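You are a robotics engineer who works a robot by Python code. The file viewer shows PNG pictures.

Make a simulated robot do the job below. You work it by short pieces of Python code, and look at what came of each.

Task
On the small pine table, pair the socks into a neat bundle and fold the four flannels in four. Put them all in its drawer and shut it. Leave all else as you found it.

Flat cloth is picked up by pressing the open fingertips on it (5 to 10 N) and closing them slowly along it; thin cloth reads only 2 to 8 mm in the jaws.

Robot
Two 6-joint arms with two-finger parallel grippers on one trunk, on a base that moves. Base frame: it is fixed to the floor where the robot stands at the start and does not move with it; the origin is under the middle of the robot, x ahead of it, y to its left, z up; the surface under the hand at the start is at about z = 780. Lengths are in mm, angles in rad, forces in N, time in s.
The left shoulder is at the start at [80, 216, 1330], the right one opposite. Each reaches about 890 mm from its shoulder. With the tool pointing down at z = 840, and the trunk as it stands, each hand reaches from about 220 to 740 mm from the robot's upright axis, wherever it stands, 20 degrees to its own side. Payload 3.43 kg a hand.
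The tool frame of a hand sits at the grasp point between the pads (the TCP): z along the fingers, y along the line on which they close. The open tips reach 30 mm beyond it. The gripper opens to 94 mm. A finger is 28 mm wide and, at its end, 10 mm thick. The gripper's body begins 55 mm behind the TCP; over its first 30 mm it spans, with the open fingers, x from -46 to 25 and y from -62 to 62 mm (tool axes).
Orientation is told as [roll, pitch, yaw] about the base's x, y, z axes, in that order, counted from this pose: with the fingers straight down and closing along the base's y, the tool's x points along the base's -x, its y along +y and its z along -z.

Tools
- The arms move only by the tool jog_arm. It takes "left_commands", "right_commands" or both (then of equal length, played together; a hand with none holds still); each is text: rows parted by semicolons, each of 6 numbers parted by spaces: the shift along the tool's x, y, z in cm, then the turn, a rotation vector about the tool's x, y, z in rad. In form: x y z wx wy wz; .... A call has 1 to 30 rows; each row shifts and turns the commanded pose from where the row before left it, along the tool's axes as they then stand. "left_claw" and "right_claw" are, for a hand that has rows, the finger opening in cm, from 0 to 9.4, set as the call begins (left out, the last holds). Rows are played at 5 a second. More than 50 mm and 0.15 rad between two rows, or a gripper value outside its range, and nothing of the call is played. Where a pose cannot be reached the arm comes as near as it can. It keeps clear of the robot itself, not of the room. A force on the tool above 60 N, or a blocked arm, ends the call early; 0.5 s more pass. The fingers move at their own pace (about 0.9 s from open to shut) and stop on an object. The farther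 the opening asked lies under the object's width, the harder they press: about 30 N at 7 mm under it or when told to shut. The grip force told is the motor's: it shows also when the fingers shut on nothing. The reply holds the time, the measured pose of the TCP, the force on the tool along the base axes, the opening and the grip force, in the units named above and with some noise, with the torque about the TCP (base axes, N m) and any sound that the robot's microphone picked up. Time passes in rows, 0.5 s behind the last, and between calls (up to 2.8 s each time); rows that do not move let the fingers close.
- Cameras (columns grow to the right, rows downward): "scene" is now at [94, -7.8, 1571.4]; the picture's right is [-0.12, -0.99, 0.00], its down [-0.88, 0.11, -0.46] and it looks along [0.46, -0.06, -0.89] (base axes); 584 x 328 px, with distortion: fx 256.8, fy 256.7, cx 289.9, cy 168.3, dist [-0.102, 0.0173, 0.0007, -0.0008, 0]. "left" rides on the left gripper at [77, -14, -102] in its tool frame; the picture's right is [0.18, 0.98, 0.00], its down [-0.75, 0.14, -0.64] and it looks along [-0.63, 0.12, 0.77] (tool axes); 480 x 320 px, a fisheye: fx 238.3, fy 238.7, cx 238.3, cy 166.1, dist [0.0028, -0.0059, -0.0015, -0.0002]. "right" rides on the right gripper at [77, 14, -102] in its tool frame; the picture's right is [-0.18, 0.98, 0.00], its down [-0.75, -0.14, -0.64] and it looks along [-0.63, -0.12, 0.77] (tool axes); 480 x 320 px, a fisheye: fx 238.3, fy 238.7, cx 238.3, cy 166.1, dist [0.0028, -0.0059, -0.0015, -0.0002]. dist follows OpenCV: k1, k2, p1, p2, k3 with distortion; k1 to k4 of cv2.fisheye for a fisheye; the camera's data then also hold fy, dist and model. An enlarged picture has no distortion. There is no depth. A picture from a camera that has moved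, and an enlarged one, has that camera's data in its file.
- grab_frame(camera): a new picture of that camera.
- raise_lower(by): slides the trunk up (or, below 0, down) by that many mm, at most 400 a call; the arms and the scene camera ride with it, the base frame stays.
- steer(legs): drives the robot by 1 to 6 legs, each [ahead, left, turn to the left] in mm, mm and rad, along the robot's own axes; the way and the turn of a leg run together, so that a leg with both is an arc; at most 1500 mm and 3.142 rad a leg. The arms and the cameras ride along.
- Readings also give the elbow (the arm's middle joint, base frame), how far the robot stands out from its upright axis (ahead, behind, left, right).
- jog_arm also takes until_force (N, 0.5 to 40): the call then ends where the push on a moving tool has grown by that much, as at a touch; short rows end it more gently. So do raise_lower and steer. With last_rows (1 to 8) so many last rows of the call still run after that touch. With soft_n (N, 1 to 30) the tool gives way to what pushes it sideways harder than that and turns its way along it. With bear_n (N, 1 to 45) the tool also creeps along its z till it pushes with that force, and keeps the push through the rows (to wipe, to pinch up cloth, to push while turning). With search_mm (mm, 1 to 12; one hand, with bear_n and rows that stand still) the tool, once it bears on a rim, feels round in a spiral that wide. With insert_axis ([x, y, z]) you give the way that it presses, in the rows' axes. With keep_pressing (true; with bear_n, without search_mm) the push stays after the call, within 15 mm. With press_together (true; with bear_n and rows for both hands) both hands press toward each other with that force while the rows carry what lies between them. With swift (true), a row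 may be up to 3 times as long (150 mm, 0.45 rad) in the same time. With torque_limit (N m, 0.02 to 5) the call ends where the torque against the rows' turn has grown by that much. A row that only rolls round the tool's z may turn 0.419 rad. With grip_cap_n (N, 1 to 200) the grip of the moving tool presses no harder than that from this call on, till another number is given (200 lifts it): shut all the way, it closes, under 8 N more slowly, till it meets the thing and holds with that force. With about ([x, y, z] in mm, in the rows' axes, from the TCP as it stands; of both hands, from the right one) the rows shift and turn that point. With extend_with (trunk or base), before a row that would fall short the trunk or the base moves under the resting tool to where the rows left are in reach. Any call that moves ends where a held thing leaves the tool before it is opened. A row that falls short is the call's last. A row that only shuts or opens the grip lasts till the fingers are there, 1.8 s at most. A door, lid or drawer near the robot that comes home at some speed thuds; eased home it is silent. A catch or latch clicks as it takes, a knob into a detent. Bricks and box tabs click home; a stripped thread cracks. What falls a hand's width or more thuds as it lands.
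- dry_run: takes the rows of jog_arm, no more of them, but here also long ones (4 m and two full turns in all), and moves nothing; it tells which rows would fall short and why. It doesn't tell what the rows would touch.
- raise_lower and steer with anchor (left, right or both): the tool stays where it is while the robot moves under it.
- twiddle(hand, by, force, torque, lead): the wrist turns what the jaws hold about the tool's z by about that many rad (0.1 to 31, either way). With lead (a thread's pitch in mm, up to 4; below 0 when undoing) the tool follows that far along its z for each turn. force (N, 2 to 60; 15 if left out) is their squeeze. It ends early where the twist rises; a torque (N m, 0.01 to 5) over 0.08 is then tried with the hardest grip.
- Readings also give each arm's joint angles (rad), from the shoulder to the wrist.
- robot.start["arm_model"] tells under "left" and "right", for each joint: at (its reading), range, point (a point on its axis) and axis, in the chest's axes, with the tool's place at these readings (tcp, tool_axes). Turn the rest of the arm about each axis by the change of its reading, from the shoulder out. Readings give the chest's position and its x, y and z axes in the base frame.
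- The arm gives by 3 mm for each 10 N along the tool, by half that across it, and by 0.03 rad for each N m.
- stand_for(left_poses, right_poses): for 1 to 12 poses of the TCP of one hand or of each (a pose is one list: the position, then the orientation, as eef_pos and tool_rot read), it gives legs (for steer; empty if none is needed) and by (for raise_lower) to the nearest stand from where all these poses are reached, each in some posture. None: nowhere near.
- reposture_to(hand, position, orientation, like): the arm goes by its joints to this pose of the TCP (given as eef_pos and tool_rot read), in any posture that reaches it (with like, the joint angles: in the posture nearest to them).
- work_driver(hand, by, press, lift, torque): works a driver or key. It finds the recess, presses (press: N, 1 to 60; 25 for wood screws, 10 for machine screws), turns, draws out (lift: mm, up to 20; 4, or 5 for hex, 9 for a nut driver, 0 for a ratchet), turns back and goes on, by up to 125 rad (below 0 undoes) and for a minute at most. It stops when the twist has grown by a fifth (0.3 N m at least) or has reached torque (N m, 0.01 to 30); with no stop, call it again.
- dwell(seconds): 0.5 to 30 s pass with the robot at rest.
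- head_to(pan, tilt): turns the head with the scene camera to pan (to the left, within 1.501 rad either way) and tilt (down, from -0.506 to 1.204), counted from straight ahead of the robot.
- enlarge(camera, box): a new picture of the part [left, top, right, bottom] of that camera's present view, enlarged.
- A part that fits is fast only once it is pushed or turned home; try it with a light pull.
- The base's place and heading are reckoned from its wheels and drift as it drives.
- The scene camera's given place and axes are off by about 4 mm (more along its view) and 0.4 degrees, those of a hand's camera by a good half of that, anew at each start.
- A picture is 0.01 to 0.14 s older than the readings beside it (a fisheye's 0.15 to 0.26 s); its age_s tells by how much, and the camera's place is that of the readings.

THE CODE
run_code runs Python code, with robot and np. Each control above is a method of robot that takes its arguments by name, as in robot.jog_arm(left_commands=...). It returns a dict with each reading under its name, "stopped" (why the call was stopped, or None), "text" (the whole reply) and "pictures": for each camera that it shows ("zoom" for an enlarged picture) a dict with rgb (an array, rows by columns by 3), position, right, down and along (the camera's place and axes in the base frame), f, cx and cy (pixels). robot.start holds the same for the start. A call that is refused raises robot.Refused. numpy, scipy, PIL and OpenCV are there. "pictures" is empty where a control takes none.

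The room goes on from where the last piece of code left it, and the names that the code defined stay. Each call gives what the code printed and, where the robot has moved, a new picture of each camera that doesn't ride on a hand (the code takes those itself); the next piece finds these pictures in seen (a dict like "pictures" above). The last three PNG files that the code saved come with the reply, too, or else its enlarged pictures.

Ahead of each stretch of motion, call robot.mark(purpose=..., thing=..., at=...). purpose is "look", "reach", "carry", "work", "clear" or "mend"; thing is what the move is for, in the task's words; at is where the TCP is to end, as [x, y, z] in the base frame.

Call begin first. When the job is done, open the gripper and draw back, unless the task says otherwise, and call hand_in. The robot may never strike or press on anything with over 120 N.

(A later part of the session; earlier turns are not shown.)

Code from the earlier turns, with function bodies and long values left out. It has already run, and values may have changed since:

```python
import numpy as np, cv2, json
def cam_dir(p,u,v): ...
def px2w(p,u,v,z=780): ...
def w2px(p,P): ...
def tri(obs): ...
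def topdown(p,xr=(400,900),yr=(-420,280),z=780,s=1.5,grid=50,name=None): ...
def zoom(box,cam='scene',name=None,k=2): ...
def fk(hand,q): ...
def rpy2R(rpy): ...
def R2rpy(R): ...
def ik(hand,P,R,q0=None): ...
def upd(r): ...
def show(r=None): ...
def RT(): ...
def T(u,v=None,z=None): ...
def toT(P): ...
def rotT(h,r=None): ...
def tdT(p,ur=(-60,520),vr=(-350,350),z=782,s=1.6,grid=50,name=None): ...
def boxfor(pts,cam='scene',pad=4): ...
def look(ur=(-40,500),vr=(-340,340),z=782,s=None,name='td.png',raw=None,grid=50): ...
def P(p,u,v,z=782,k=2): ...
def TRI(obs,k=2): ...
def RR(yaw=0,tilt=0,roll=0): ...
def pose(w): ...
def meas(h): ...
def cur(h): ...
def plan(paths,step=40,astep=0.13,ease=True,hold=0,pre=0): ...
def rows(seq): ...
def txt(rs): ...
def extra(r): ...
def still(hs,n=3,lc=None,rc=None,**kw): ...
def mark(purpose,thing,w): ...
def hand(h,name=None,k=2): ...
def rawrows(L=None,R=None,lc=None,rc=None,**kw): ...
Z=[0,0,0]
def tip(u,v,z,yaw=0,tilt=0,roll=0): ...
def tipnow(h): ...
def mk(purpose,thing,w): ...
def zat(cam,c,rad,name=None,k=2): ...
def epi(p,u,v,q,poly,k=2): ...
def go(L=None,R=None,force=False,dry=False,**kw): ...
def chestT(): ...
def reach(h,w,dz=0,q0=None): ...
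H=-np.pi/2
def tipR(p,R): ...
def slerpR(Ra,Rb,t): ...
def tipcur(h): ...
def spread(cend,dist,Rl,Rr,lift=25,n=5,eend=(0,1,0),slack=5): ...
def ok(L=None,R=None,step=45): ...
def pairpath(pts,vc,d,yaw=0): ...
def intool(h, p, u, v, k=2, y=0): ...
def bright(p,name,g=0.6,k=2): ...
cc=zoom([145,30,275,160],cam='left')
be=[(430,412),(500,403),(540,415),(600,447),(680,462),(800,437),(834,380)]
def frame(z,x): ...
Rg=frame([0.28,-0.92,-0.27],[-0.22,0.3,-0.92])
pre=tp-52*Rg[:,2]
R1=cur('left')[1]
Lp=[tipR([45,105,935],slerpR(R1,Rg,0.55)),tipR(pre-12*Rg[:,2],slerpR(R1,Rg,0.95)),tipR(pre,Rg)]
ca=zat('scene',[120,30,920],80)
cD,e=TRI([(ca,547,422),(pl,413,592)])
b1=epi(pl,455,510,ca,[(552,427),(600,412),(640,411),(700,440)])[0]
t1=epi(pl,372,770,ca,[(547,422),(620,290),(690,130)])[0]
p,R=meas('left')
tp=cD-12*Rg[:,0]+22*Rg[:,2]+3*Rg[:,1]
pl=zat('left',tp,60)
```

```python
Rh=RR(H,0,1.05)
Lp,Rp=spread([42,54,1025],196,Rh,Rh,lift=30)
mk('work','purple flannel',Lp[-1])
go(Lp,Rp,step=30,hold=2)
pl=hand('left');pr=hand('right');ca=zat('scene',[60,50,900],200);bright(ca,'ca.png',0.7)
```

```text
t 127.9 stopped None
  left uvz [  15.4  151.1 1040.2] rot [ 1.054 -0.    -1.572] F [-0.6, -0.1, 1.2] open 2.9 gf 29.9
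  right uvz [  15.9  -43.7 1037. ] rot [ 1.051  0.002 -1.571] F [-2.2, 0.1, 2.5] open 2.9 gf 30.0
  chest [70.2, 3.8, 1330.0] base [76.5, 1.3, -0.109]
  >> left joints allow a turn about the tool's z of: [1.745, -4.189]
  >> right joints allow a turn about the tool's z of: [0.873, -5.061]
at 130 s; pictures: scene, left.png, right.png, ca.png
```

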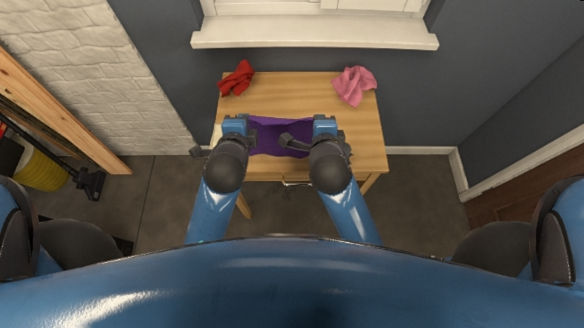

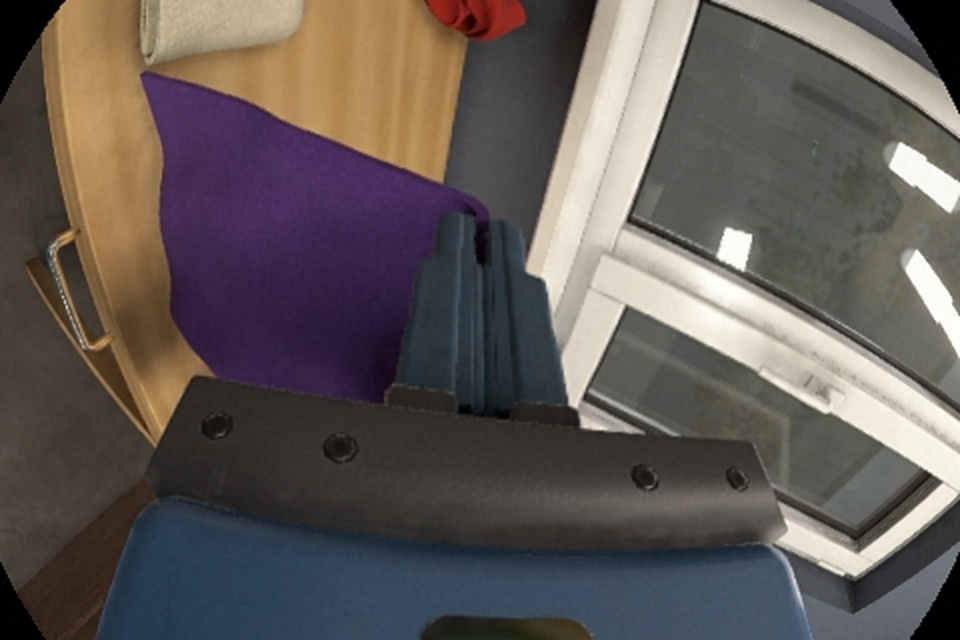

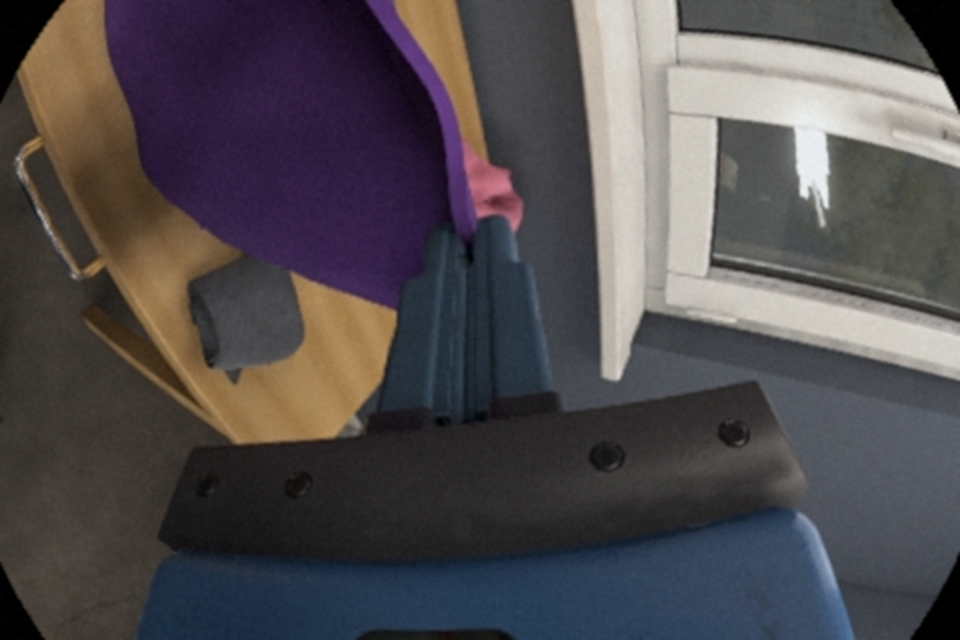

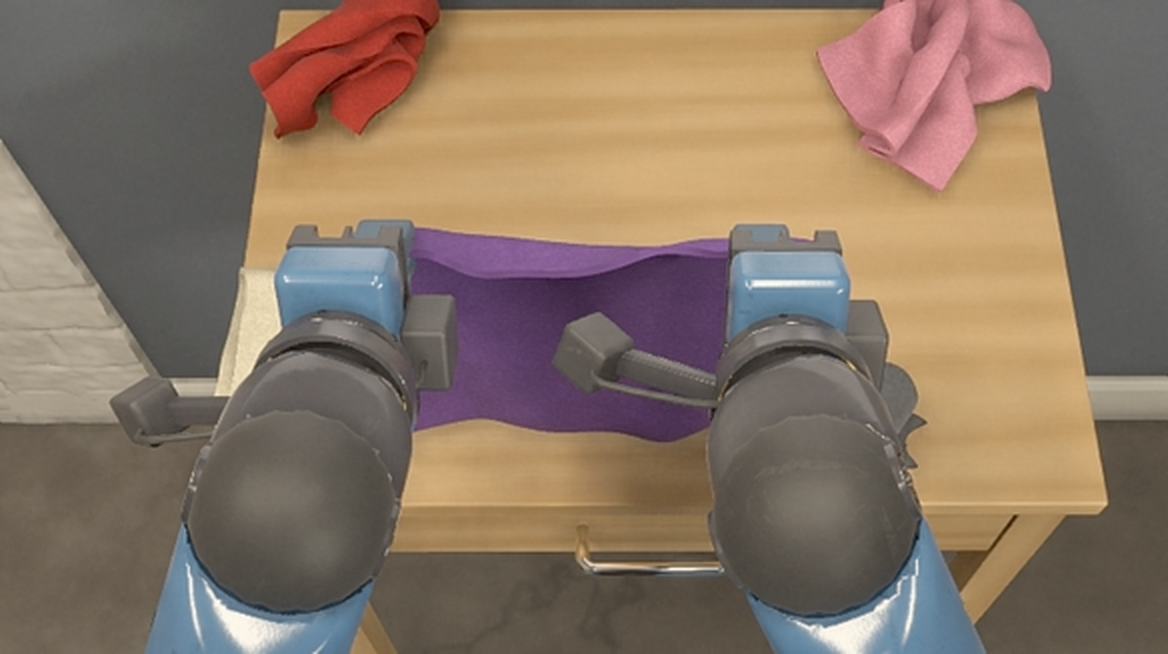

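```python
cr=zoom([50,40,250,200],cam='right');bright(cr,'cr.png',0.5)
print([P(pl,141,74,z_) for z_ in (795,805,815)])
print([P(pr,205,230,z_) for z_ in (795,805,815)],[P(pr,145,172,z_) for z_ in (795,805,815)])
print(epi(ca,668,441,pr,[(110,60),(135,130),(145,172),(205,230)]),epi(ca,490,420,pl,[(141,74),(162,150),(160,220),(172,320)]))
```

```text
[array([ 39.9, 179.7, 795. ]), array([ 35.6, 181.4, 805. ]), array([ 31.4, 183.1, 815. ])]
[array([ 59.3, -59.2, 795. ]), array([ 55.3, -56.2, 805. ]), array([ 51.2, -53.2, 815. ])] [array([ 38.1,  -2.3, 795. ]), array([ 34.7,  -1.2, 805. ]), array([ 31.4,  -0. , 815. ])]
(array([ 36. ,  -2.8, 802.7]), 0.1, array([147., 173.])) (array([ 60.9, 121.3, 779.9]), 2.6, array([162., 150.]))
at 130 s; pictures: cr.png
```

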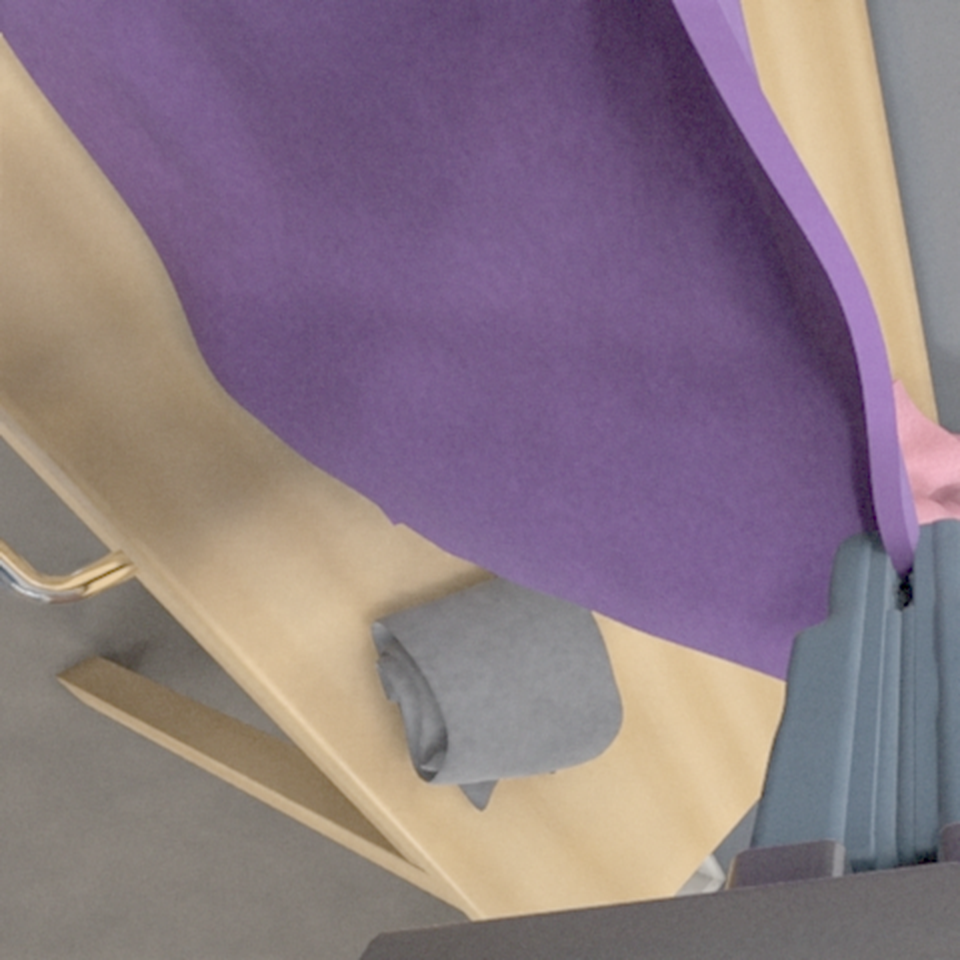

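```python
Lp,Rp=pairpath([(50,1012,1.0,42),(82,985,0.9,43),(122,944,0.8,46),(160,906,0.72,47),(190,878,0.7,47)],47,200)
mk('work','purple flannel',Lp[-1])
go(Lp,Rp,step=24)
pl=hand('left');pr=hand('right');ca=zat('scene',[110,50,820],170);bright(ca,'ca.png',0.7)
```

```text
t 132.2 stopped None
  left uvz [170.  146.1 901.2] rot [ 0.7   -0.002 -1.571] F [-2.7, 0.7, 1.1] open 2.9 gf 29.9
  right uvz [170.6 -52.8 897.7] rot [ 0.702  0.002 -1.574] F [-0.5, 2.2, 2.5] open 2.9 gf 29.7
  chest [70.2, 3.8, 1330.0] base [76.5, 1.3, -0.109]
  >> left joints allow a turn about the tool's z of: [1.571, -4.189]
  >> right joints allow a turn about the tool's z of: [1.047, -4.887]
at 132 s; pictures: scene, left.png, right.png, ca.png
```

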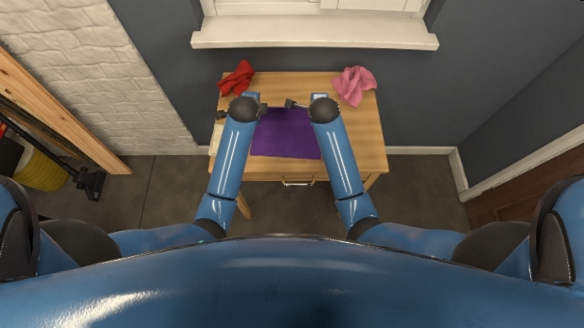

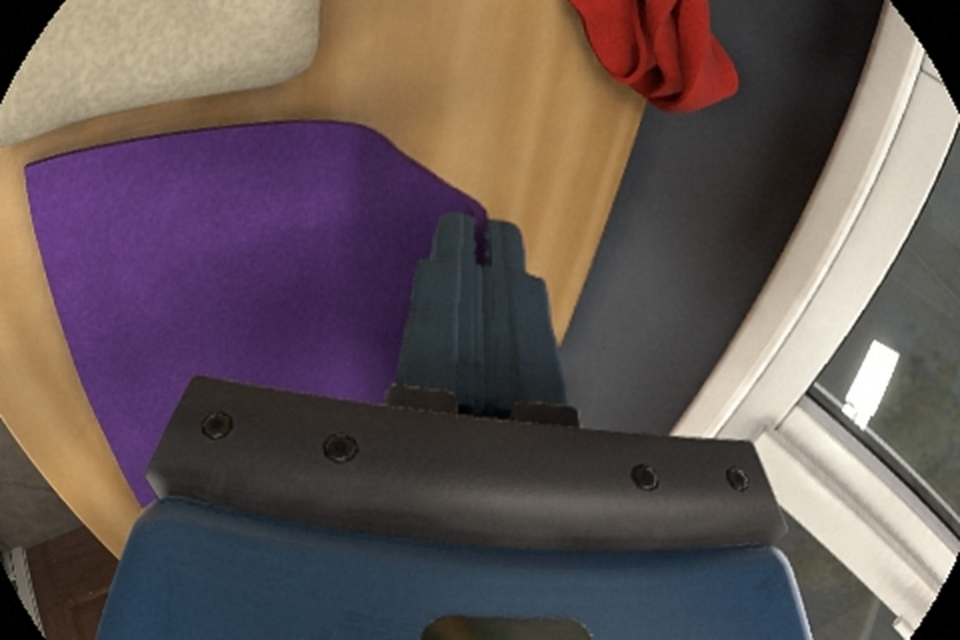

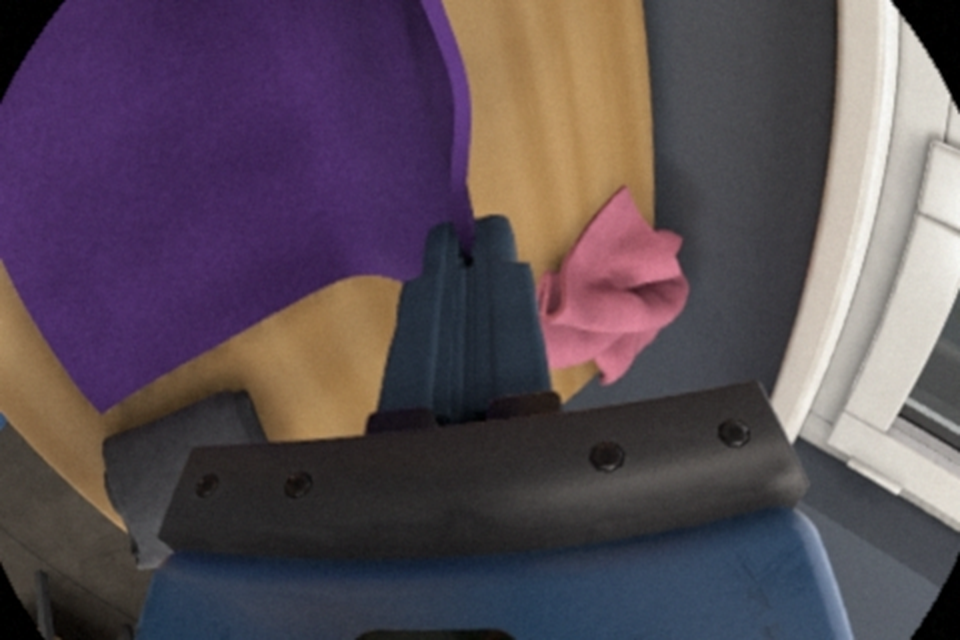

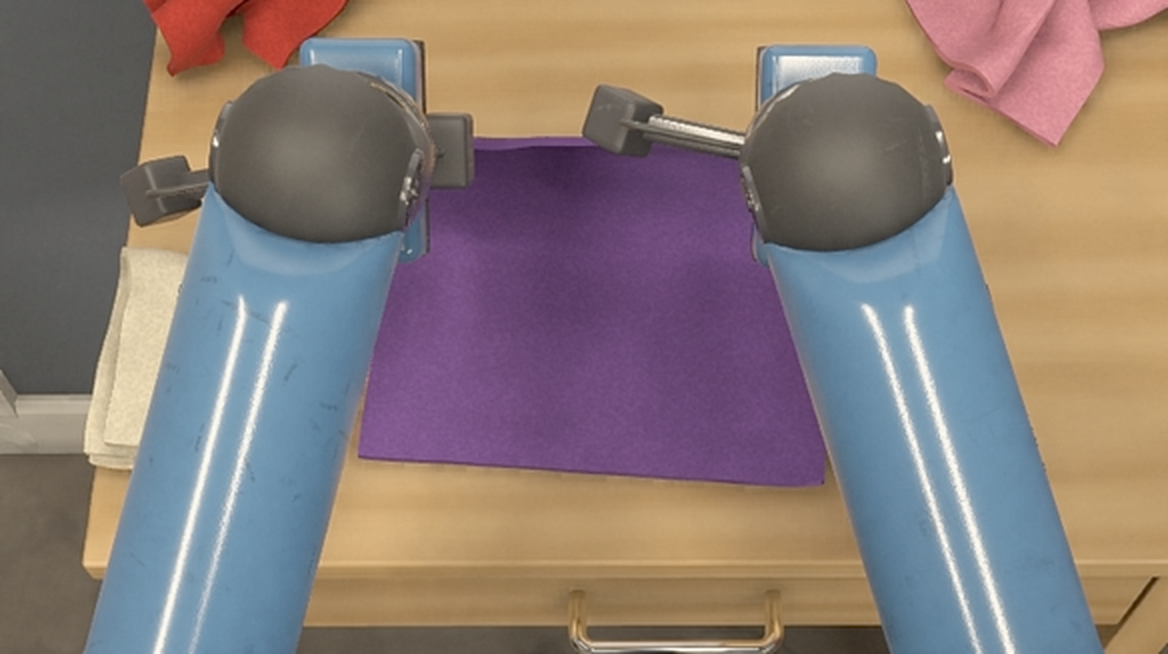

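```python
BL=(P(ca,359,456,786)+P(pl,25,166,786))/2; BR=(P(ca,824,485,786)+P(pr,102,413,786))/2
print(BL,BR,np.linalg.norm(BL-BR))
def foldtargets(BL,BR,offL,offR):
    e=(BL-BR);e[2]=0;e/=np.linalg.norm(e);f=np.array([e[1],-e[0],0])
    a=BL+offL[0]*f-offL[1]*e; b=BR+offR[0]*f+offR[1]*e
    d=a-b; return (a+b)/2,np.linalg.norm(d[:2]),np.arctan2(-d[0],d[1])
c,d,yw=foldtargets(BL,BR,(22,12),(13,29)); print(c,d,yw)
d=min(d,202)
Lp,Rp=pairpath([(c[0]+90,866,0.75,c[1]-2),(c[0]+48,840,0.82,c[1]),(c[0]+15,812,0.88,c[1]),(c[0],800,0.9,c[1])],c[1],d,yaw=yw)
mk('work','purple flannel',Lp[-1])
go(Lp,Rp,step=22)
pl=hand('left');pr=hand('right');p1=look((0,260),(-130,220))
print(tipnow('left'),tipnow('right'))
```

```text
[ 55.25 171.3  786.  ] [ 39.25 -74.25 786.  ] 246.07072662143298
[ 65.26565371  55.86912835 786.        ] 205.26812445443767 -0.10892701383052154
t 134.5 stopped None
  left uvz [ 52.  158.7 818.6] rot [ 0.899 -0.002 -1.686] F [-1.5, 0.1, 0.4] open 2.9 gf 30.4
  right uvz [ 31.2 -41.2 816.1] rot [ 0.897  0.003 -1.677] F [0.7, 0.5, 2.6] open 2.9 gf 29.6
  chest [70.4, 3.9, 1330.0] base [76.5, 1.3, -0.109]
  >> left joints allow a turn about the tool's z of: [1.571, -4.189]
  >> right joints allow a turn about the tool's z of: [0.524, -5.411]
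[ 75.4 155.9 799.9] [ 54.5 -43.7 797.4]
at 134 s; pictures: scene, left.png, right.png, td.png
```

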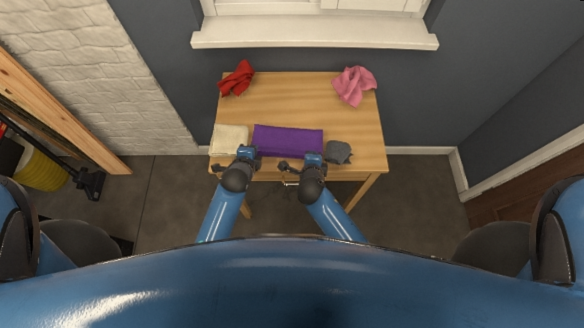

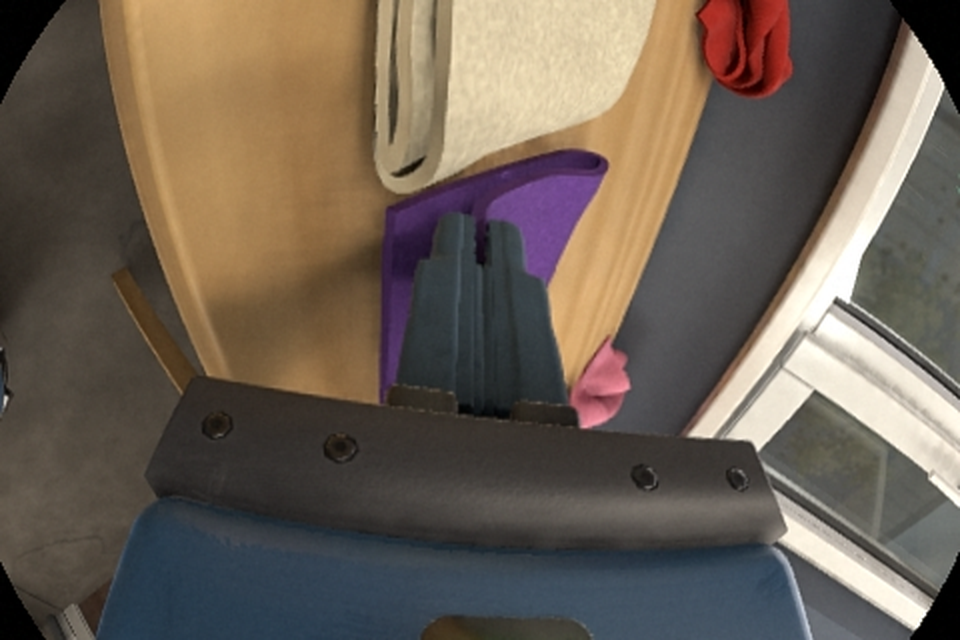

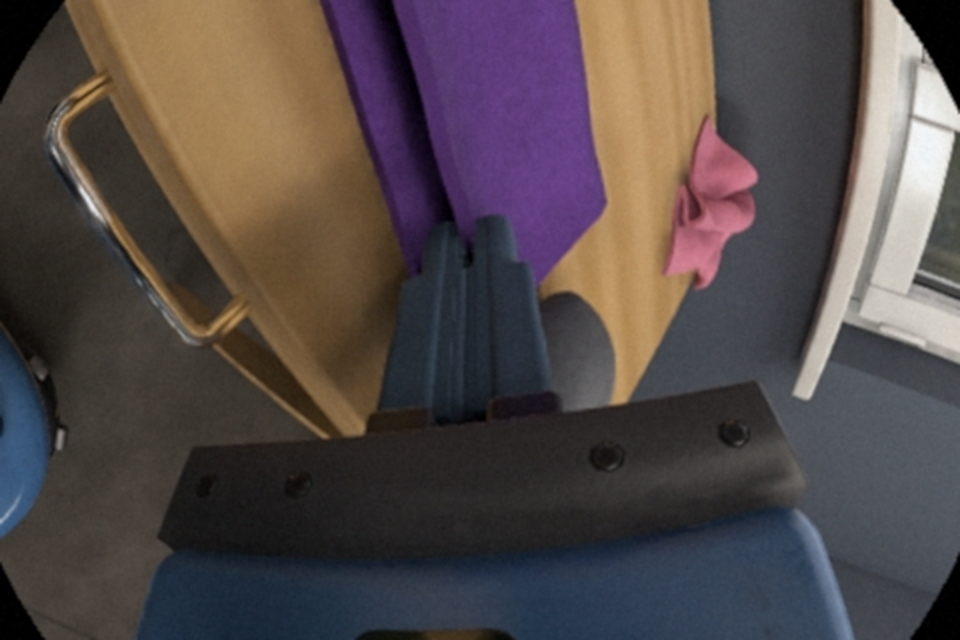

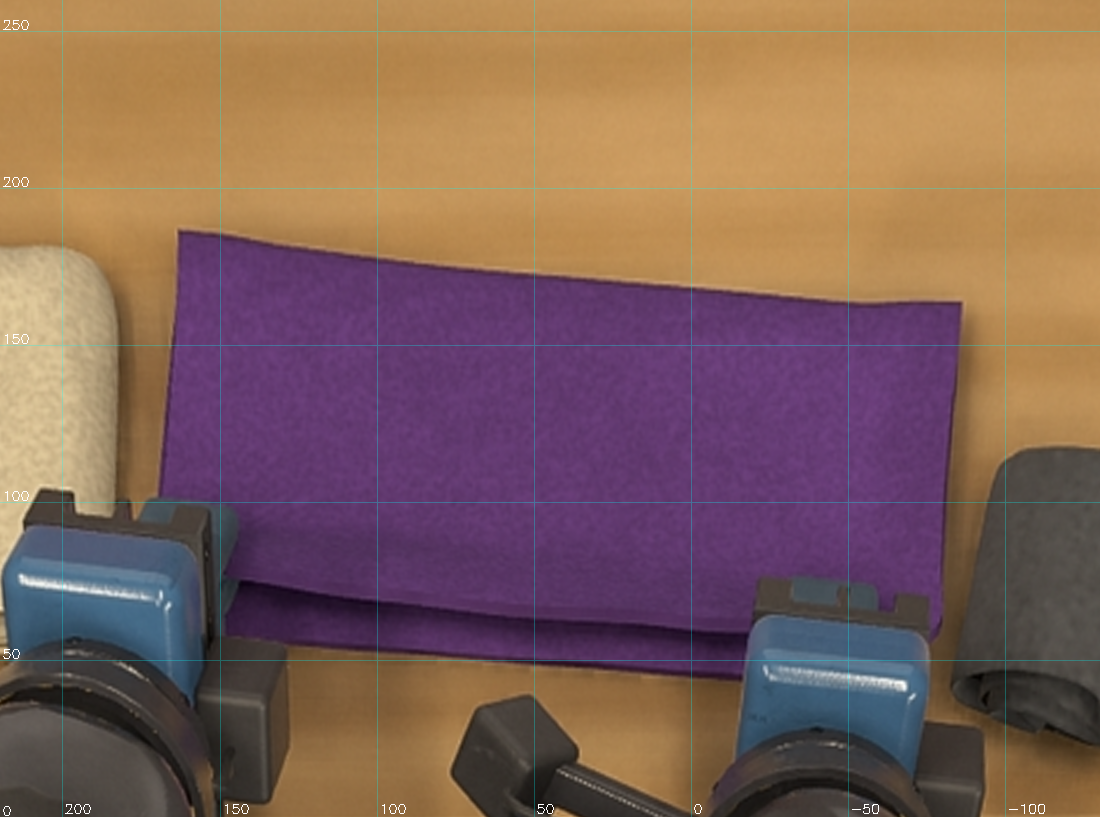

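```python
c1=zat('scene',[360,-210,800],110); bright(c1,'c1.png',0.9); c2=zat('right',[340,-200,800],130,'c2.png')
tdT(c1,(220,480),(-340,-80),784,3.2,grid=25,name='t.png');
```

```text
at 134 s; pictures: c1.png, c2.png, t.png
```

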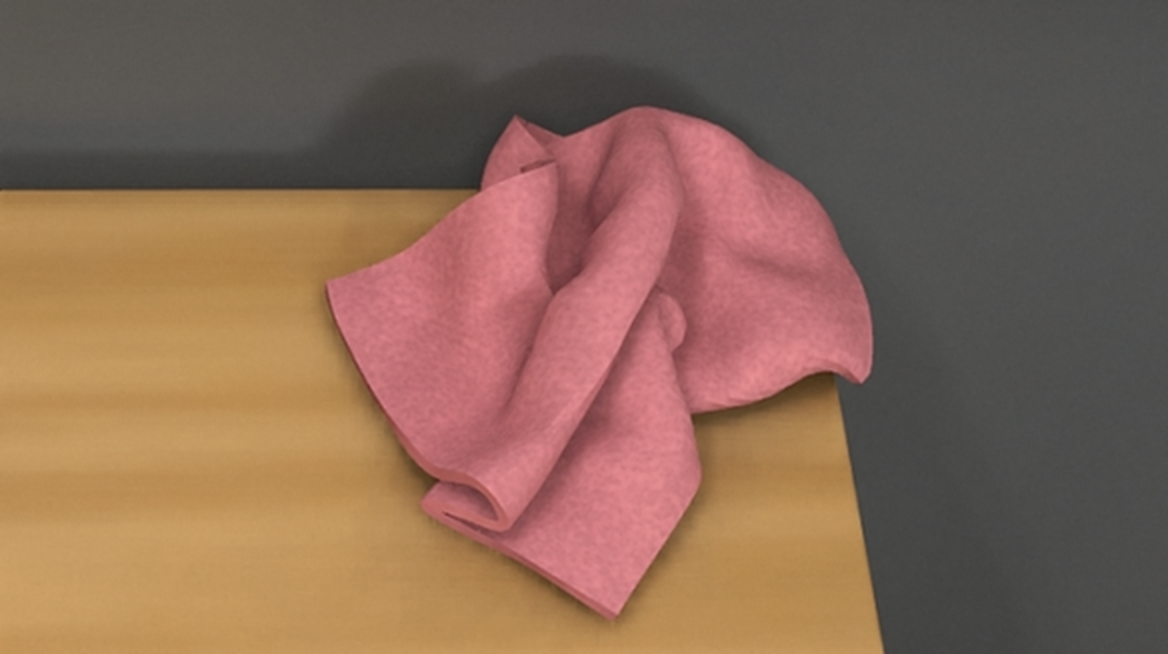

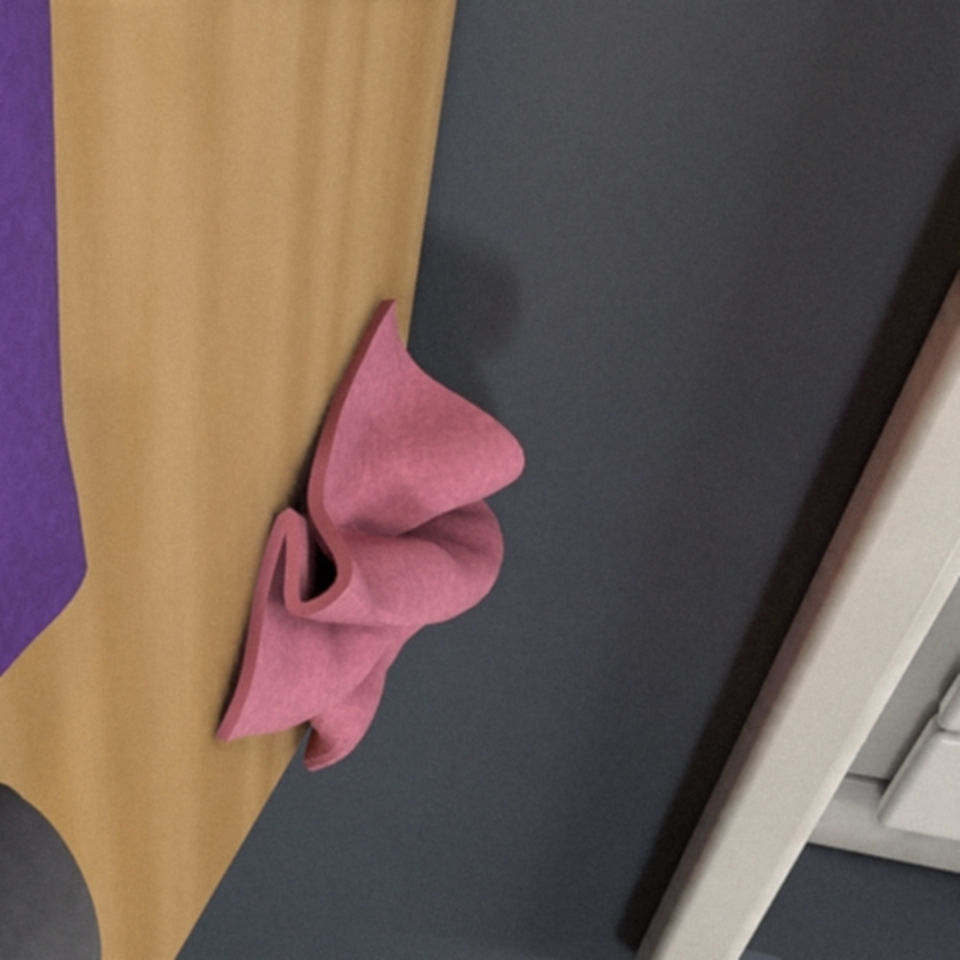

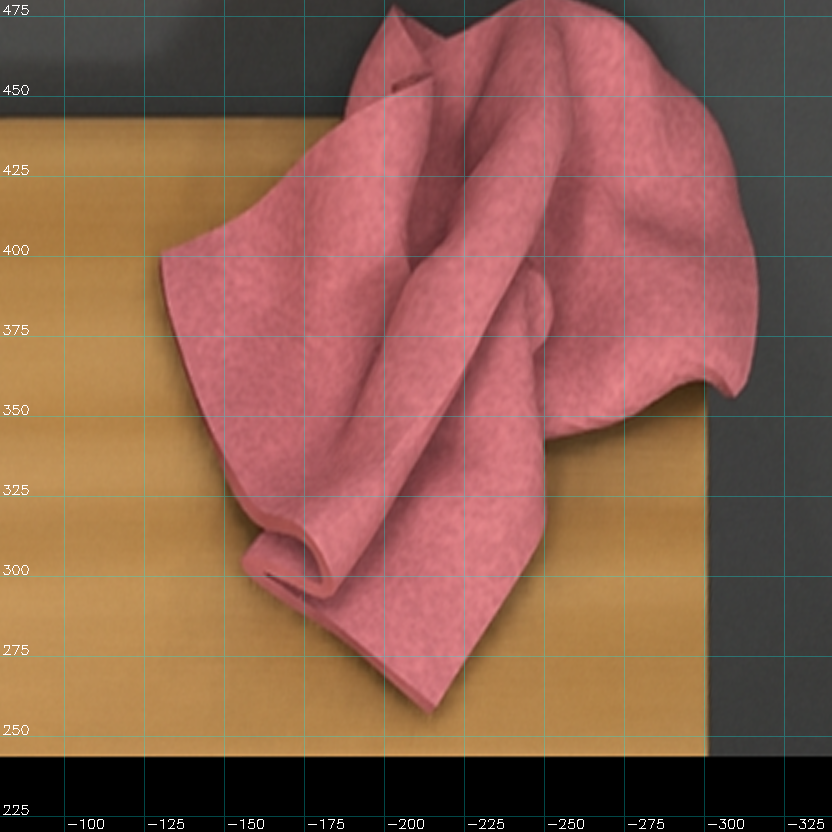

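```python
Lp,Rp=pairpath([(c[0]-10,805,0.9,c[1]),(c[0]-34,822,0.9,c[1])],c[1],d,yaw=yw)
mk('clear','purple flannel',Lp[-1])
go(Lp,Rp,lc=15,rc=15,step=16,pre=2,quiet=True)
Lp=[tip(55,130,852,-1.3,0.1,0.62),tip(95,20,855,-0.5,0.12,0.25),tip(110,-54,825,-0.08,0.03,0.13),tip(110,-62,808,-0.07,0,0.13)]
Rp=[tip(40,-95,865,-1.72,0,0.7),tip(130,-235,875,-1.9,-0.05,0.35),tip(200,-285,855,-2.05,-0.08,0.18),tip(208,-288,852,-2.08,-0.08,0.16)]
mk('reach','purple flannel',tip(110,-64,786,-0.07,0,0.13))
go(Lp,Rp,lc=37,rc=34,step=42)
pl=hand('left');pr=hand('right');tdT(pl,(0,220),(-150,200),788,3,grid=25,name='t.png');
```

```text
t 140.2 stopped None
  left uvz [108.  -66.2 837.1] rot [ 0.134 -0.003 -0.068] F [-0.3, 1.1, 1.6] open 36.7 gf 0.0
  right uvz [ 202.  -287.4  878.7] rot [ 0.159  0.079 -2.082] F [-0.1, 0.9, -0.4] open 33.8 gf 0.0
  chest [70.1, 3.8, 1330.0] base [76.4, 1.3, -0.109]
  >> left joints allow a turn about the tool's z of: [3.491, -2.443]
  >> right joints allow a turn about the tool's z of: [1.047, -4.887]
at 140 s; pictures: scene, left.png, right.png, t.png
```

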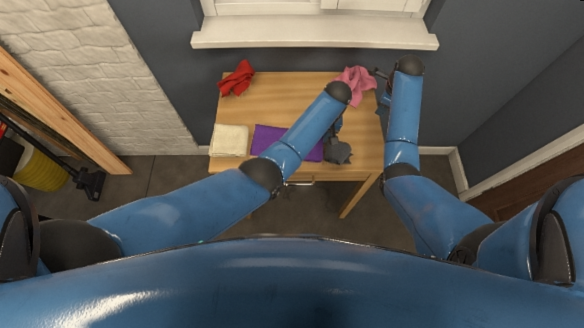

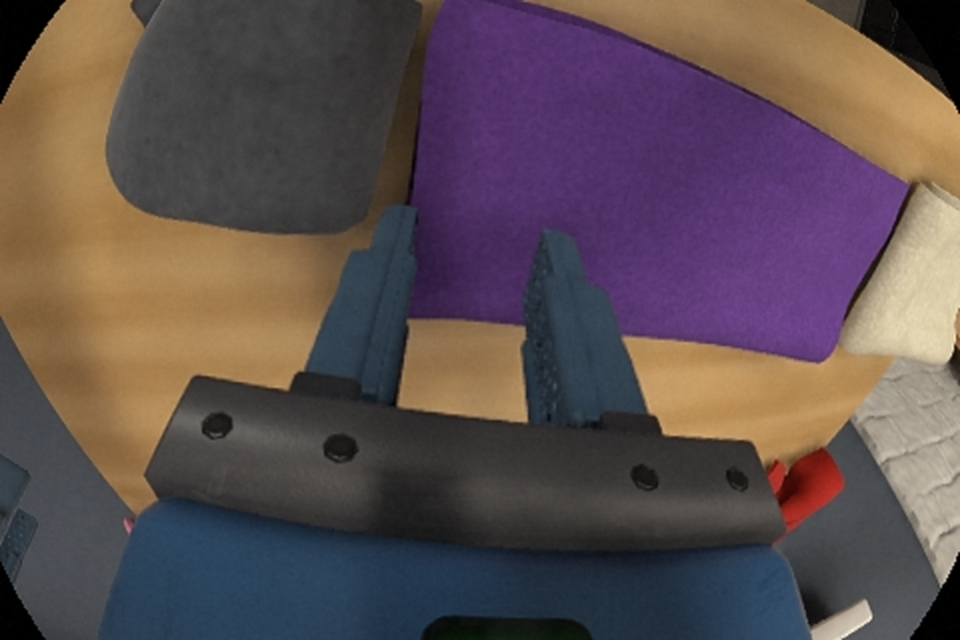

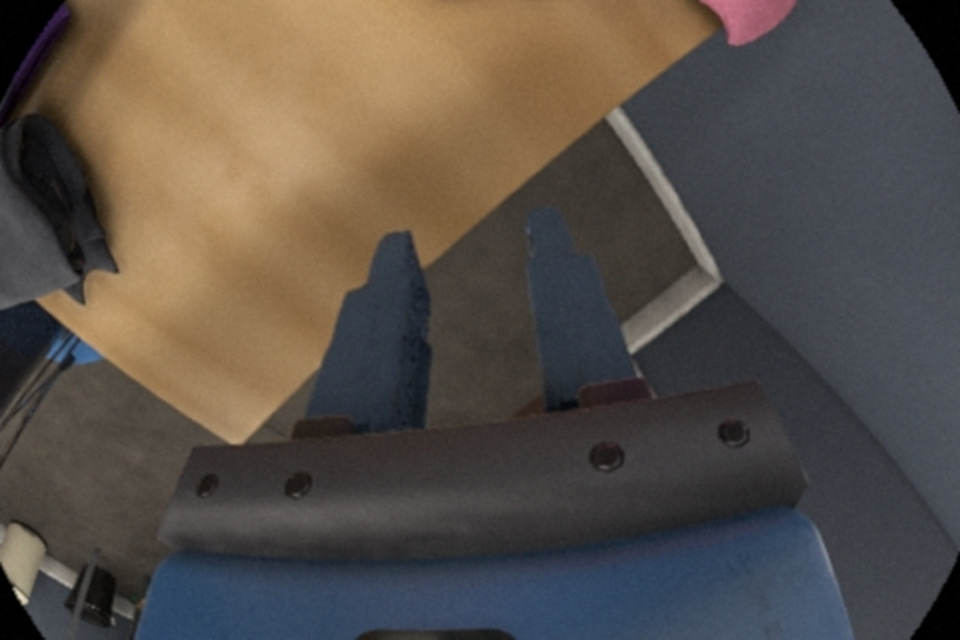

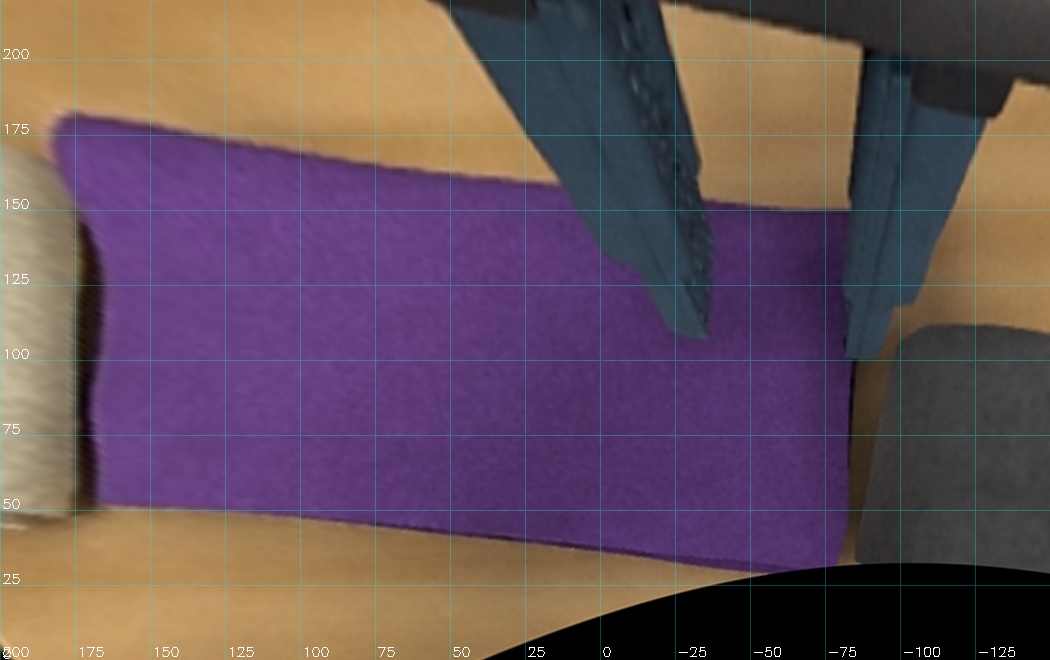

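```python
go([tip(104,-68,798,-0.05,0,0.14),tip(104,-68.5,788,-0.05,0,0.14)],step=11,quiet=True)
still(['left'],n=5,bear_n=7);print(tipnow('left'))
hand('left','l0.png')
r=rawrows(L=[[0,3,0],[0,4,0],[0,3,0],Z,Z,Z],lc=0,bear_n=7);print(tipnow('left'))
pl=zat('left',[90,-60,790],80);bright(pl,'cc.png',0.55)
```

```text
t 142.9 stopped None
  left uvz [103.2 -72.7 814. ] rot [ 0.143 -0.003 -0.052] F [-2.4, 0.7, 3.3] open 36.7 gf 0.0
  right uvz [ 201.8 -287.5  878.8] rot [ 0.159  0.079 -2.08 ] F [-0.4, 1.1, -0.4] open 33.8 gf 0.0
  chest [70.0, 3.8, 1330.0] base [76.5, 1.3, -0.109]
  >> left joints allow a turn about the tool's z of: [3.491, -2.269]
[103.5 -68.4 784.3]
t 144.3 stopped None
  left uvz [103.4 -63.6 814.8] rot [ 0.143 -0.005 -0.054] F [-2.7, -0.8, 7.6] open 12.6 gf 30.7
  right uvz [ 201.5 -287.5  879.1] rot [ 0.161  0.079 -2.08 ] F [-0.5, 1.7, -0.2] open 33.8 gf 0.1
  chest [69.5, 3.9, 1330.1] base [76.5, 1.2, -0.109]
  >> left joints allow a turn about the tool's z of: [3.491, -2.269]
[103.8 -59.3 785.1]
at 145 s; pictures: scene, l0.png, cc.png
```

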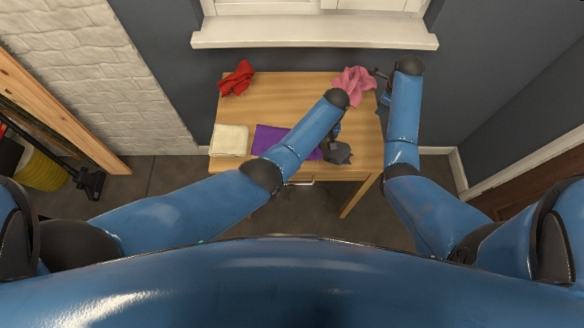

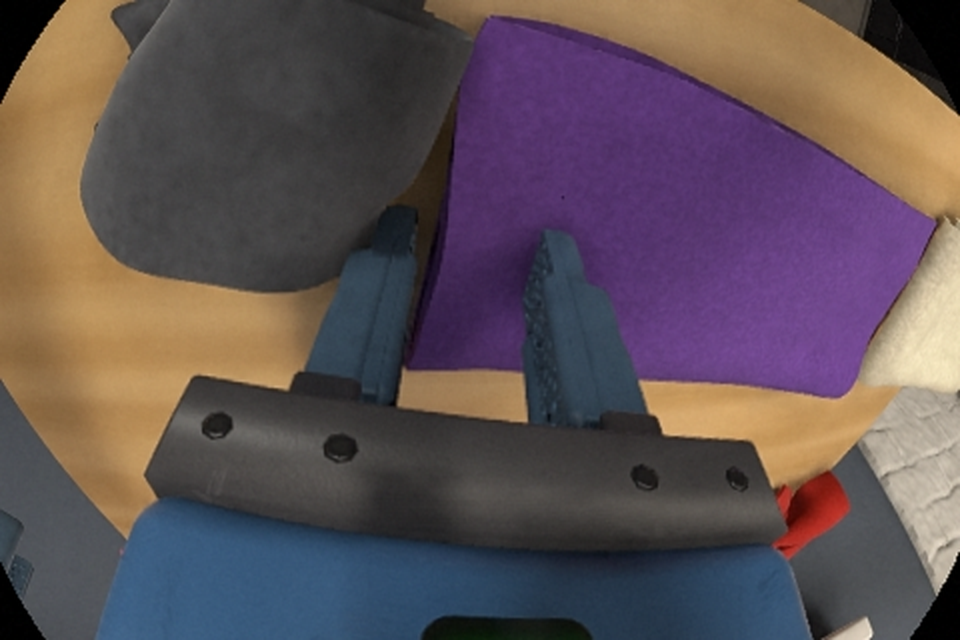

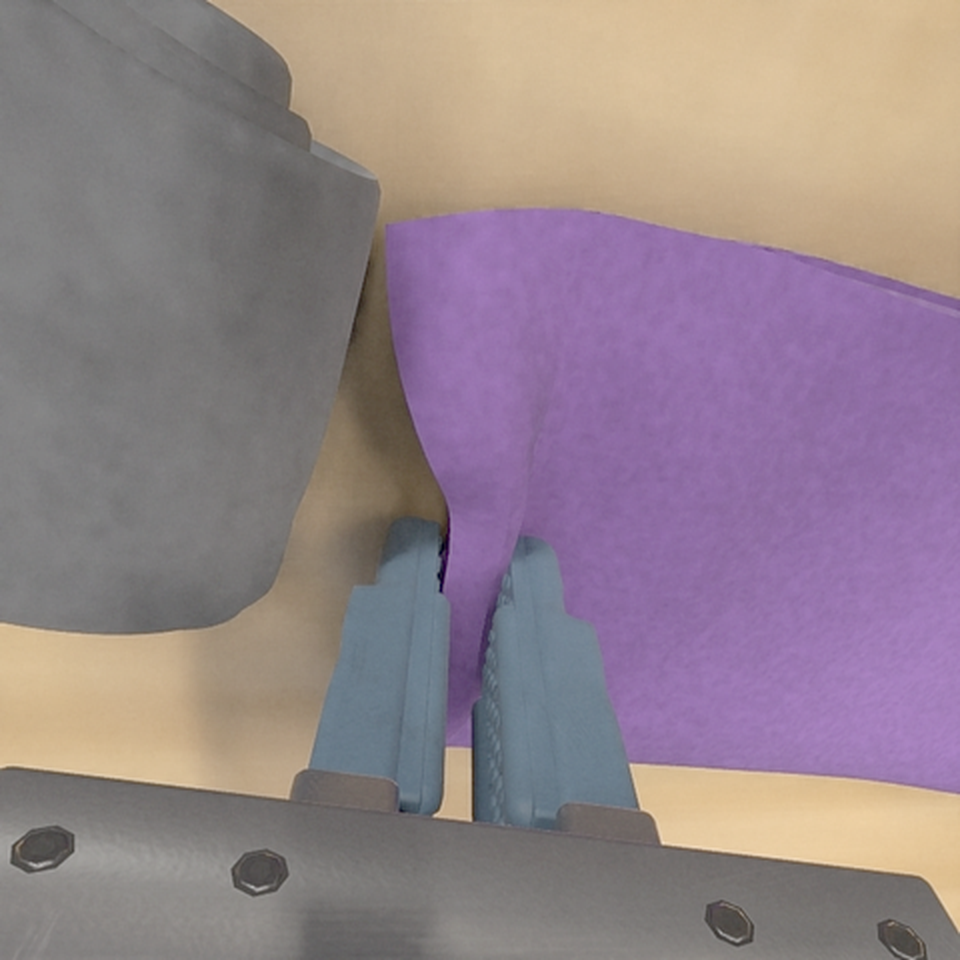

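```python
Lp=[tip(105,-47,820,-0.05,0.0,0.08),tip(108,-8,858,-0.06,0.03,-0.12),tip(112,42,870,-0.07,0.05,-0.35),tip(116,90,855,-0.09,0.03,-0.55)]
mk('work','purple flannel',tip(119,138,805,-0.1,0,-0.7))
go(Lp,step=24)
pl=hand('left');p1=look((0,240),(-100,240))
```

```text
t 146.9 stopped None
  left uvz [116.8 106.5 877.9] rot [-0.548 -0.037 -0.092] F [-2.6, 0.9, 1.4] open 11.5 gf 30.2
  right uvz [ 202.3 -287.2  878.6] rot [ 0.159  0.079 -2.08 ] F [-1.5, 0.4, 0.4] open 33.8 gf 0.1
  chest [70.7, 4.1, 1330.0] base [76.5, 1.3, -0.109]
  >> left joints allow a turn about the tool's z of: [2.967, -2.793]
at 147 s; pictures: scene, left.png, td.png
```

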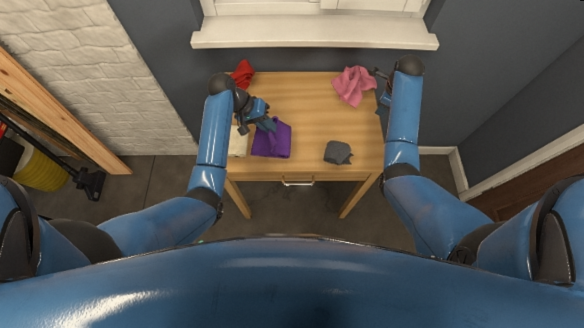

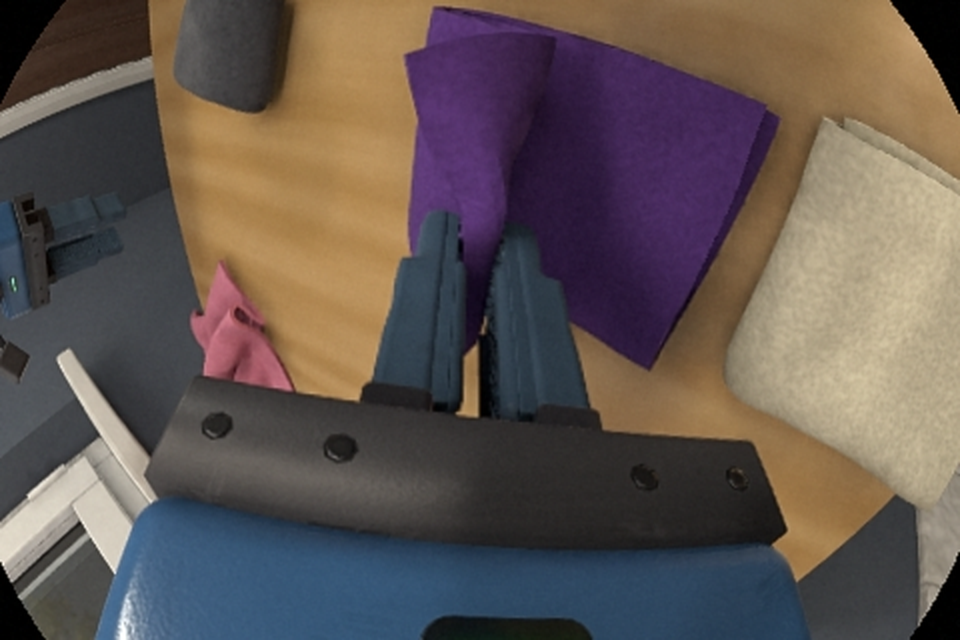

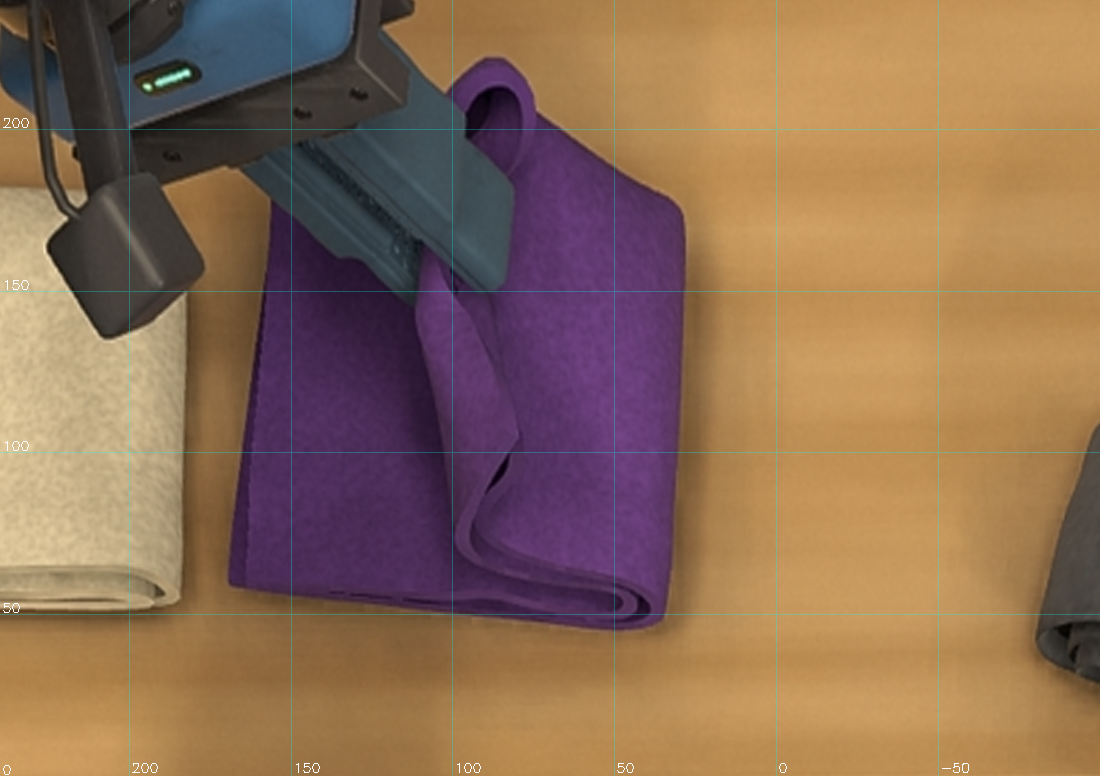

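```python
Lp=[tip(119,116,833,-0.09,0.02,-0.7),tip(120,131,807,-0.1,0,-0.8)]
go(Lp,step=20,quiet=True)
hand('left','l0.png')
Lp=[tip(121,142,812,-0.1,0,-0.8),tip(123,166,830,-0.1,0,-0.8),tip(124,180,868,-0.1,0.05,-0.68)]
mk('clear','purple flannel',Lp[-1])
go(Lp,lc=26,step=16,pre=2)
pl=hand('left');p1=look((0,240),(-100,240))
```

```text
t 151.4 stopped None
  left uvz [124.  199.8 888.9] rot [-0.681 -0.051 -0.099] F [-1.0, 2.2, 0.6] open 25.9 gf 0.2
  right uvz [ 202.  -287.5  878.7] rot [ 0.159  0.079 -2.08 ] F [-1.2, 0.4, 0.0] open 33.8 gf 0.0
  chest [70.2, 3.7, 1330.0] base [76.5, 1.3, -0.109]
  >> left joints allow a turn about the tool's z of: [2.793, -2.967]
at 151 s; pictures: scene, l0.png, left.png, td.png
```

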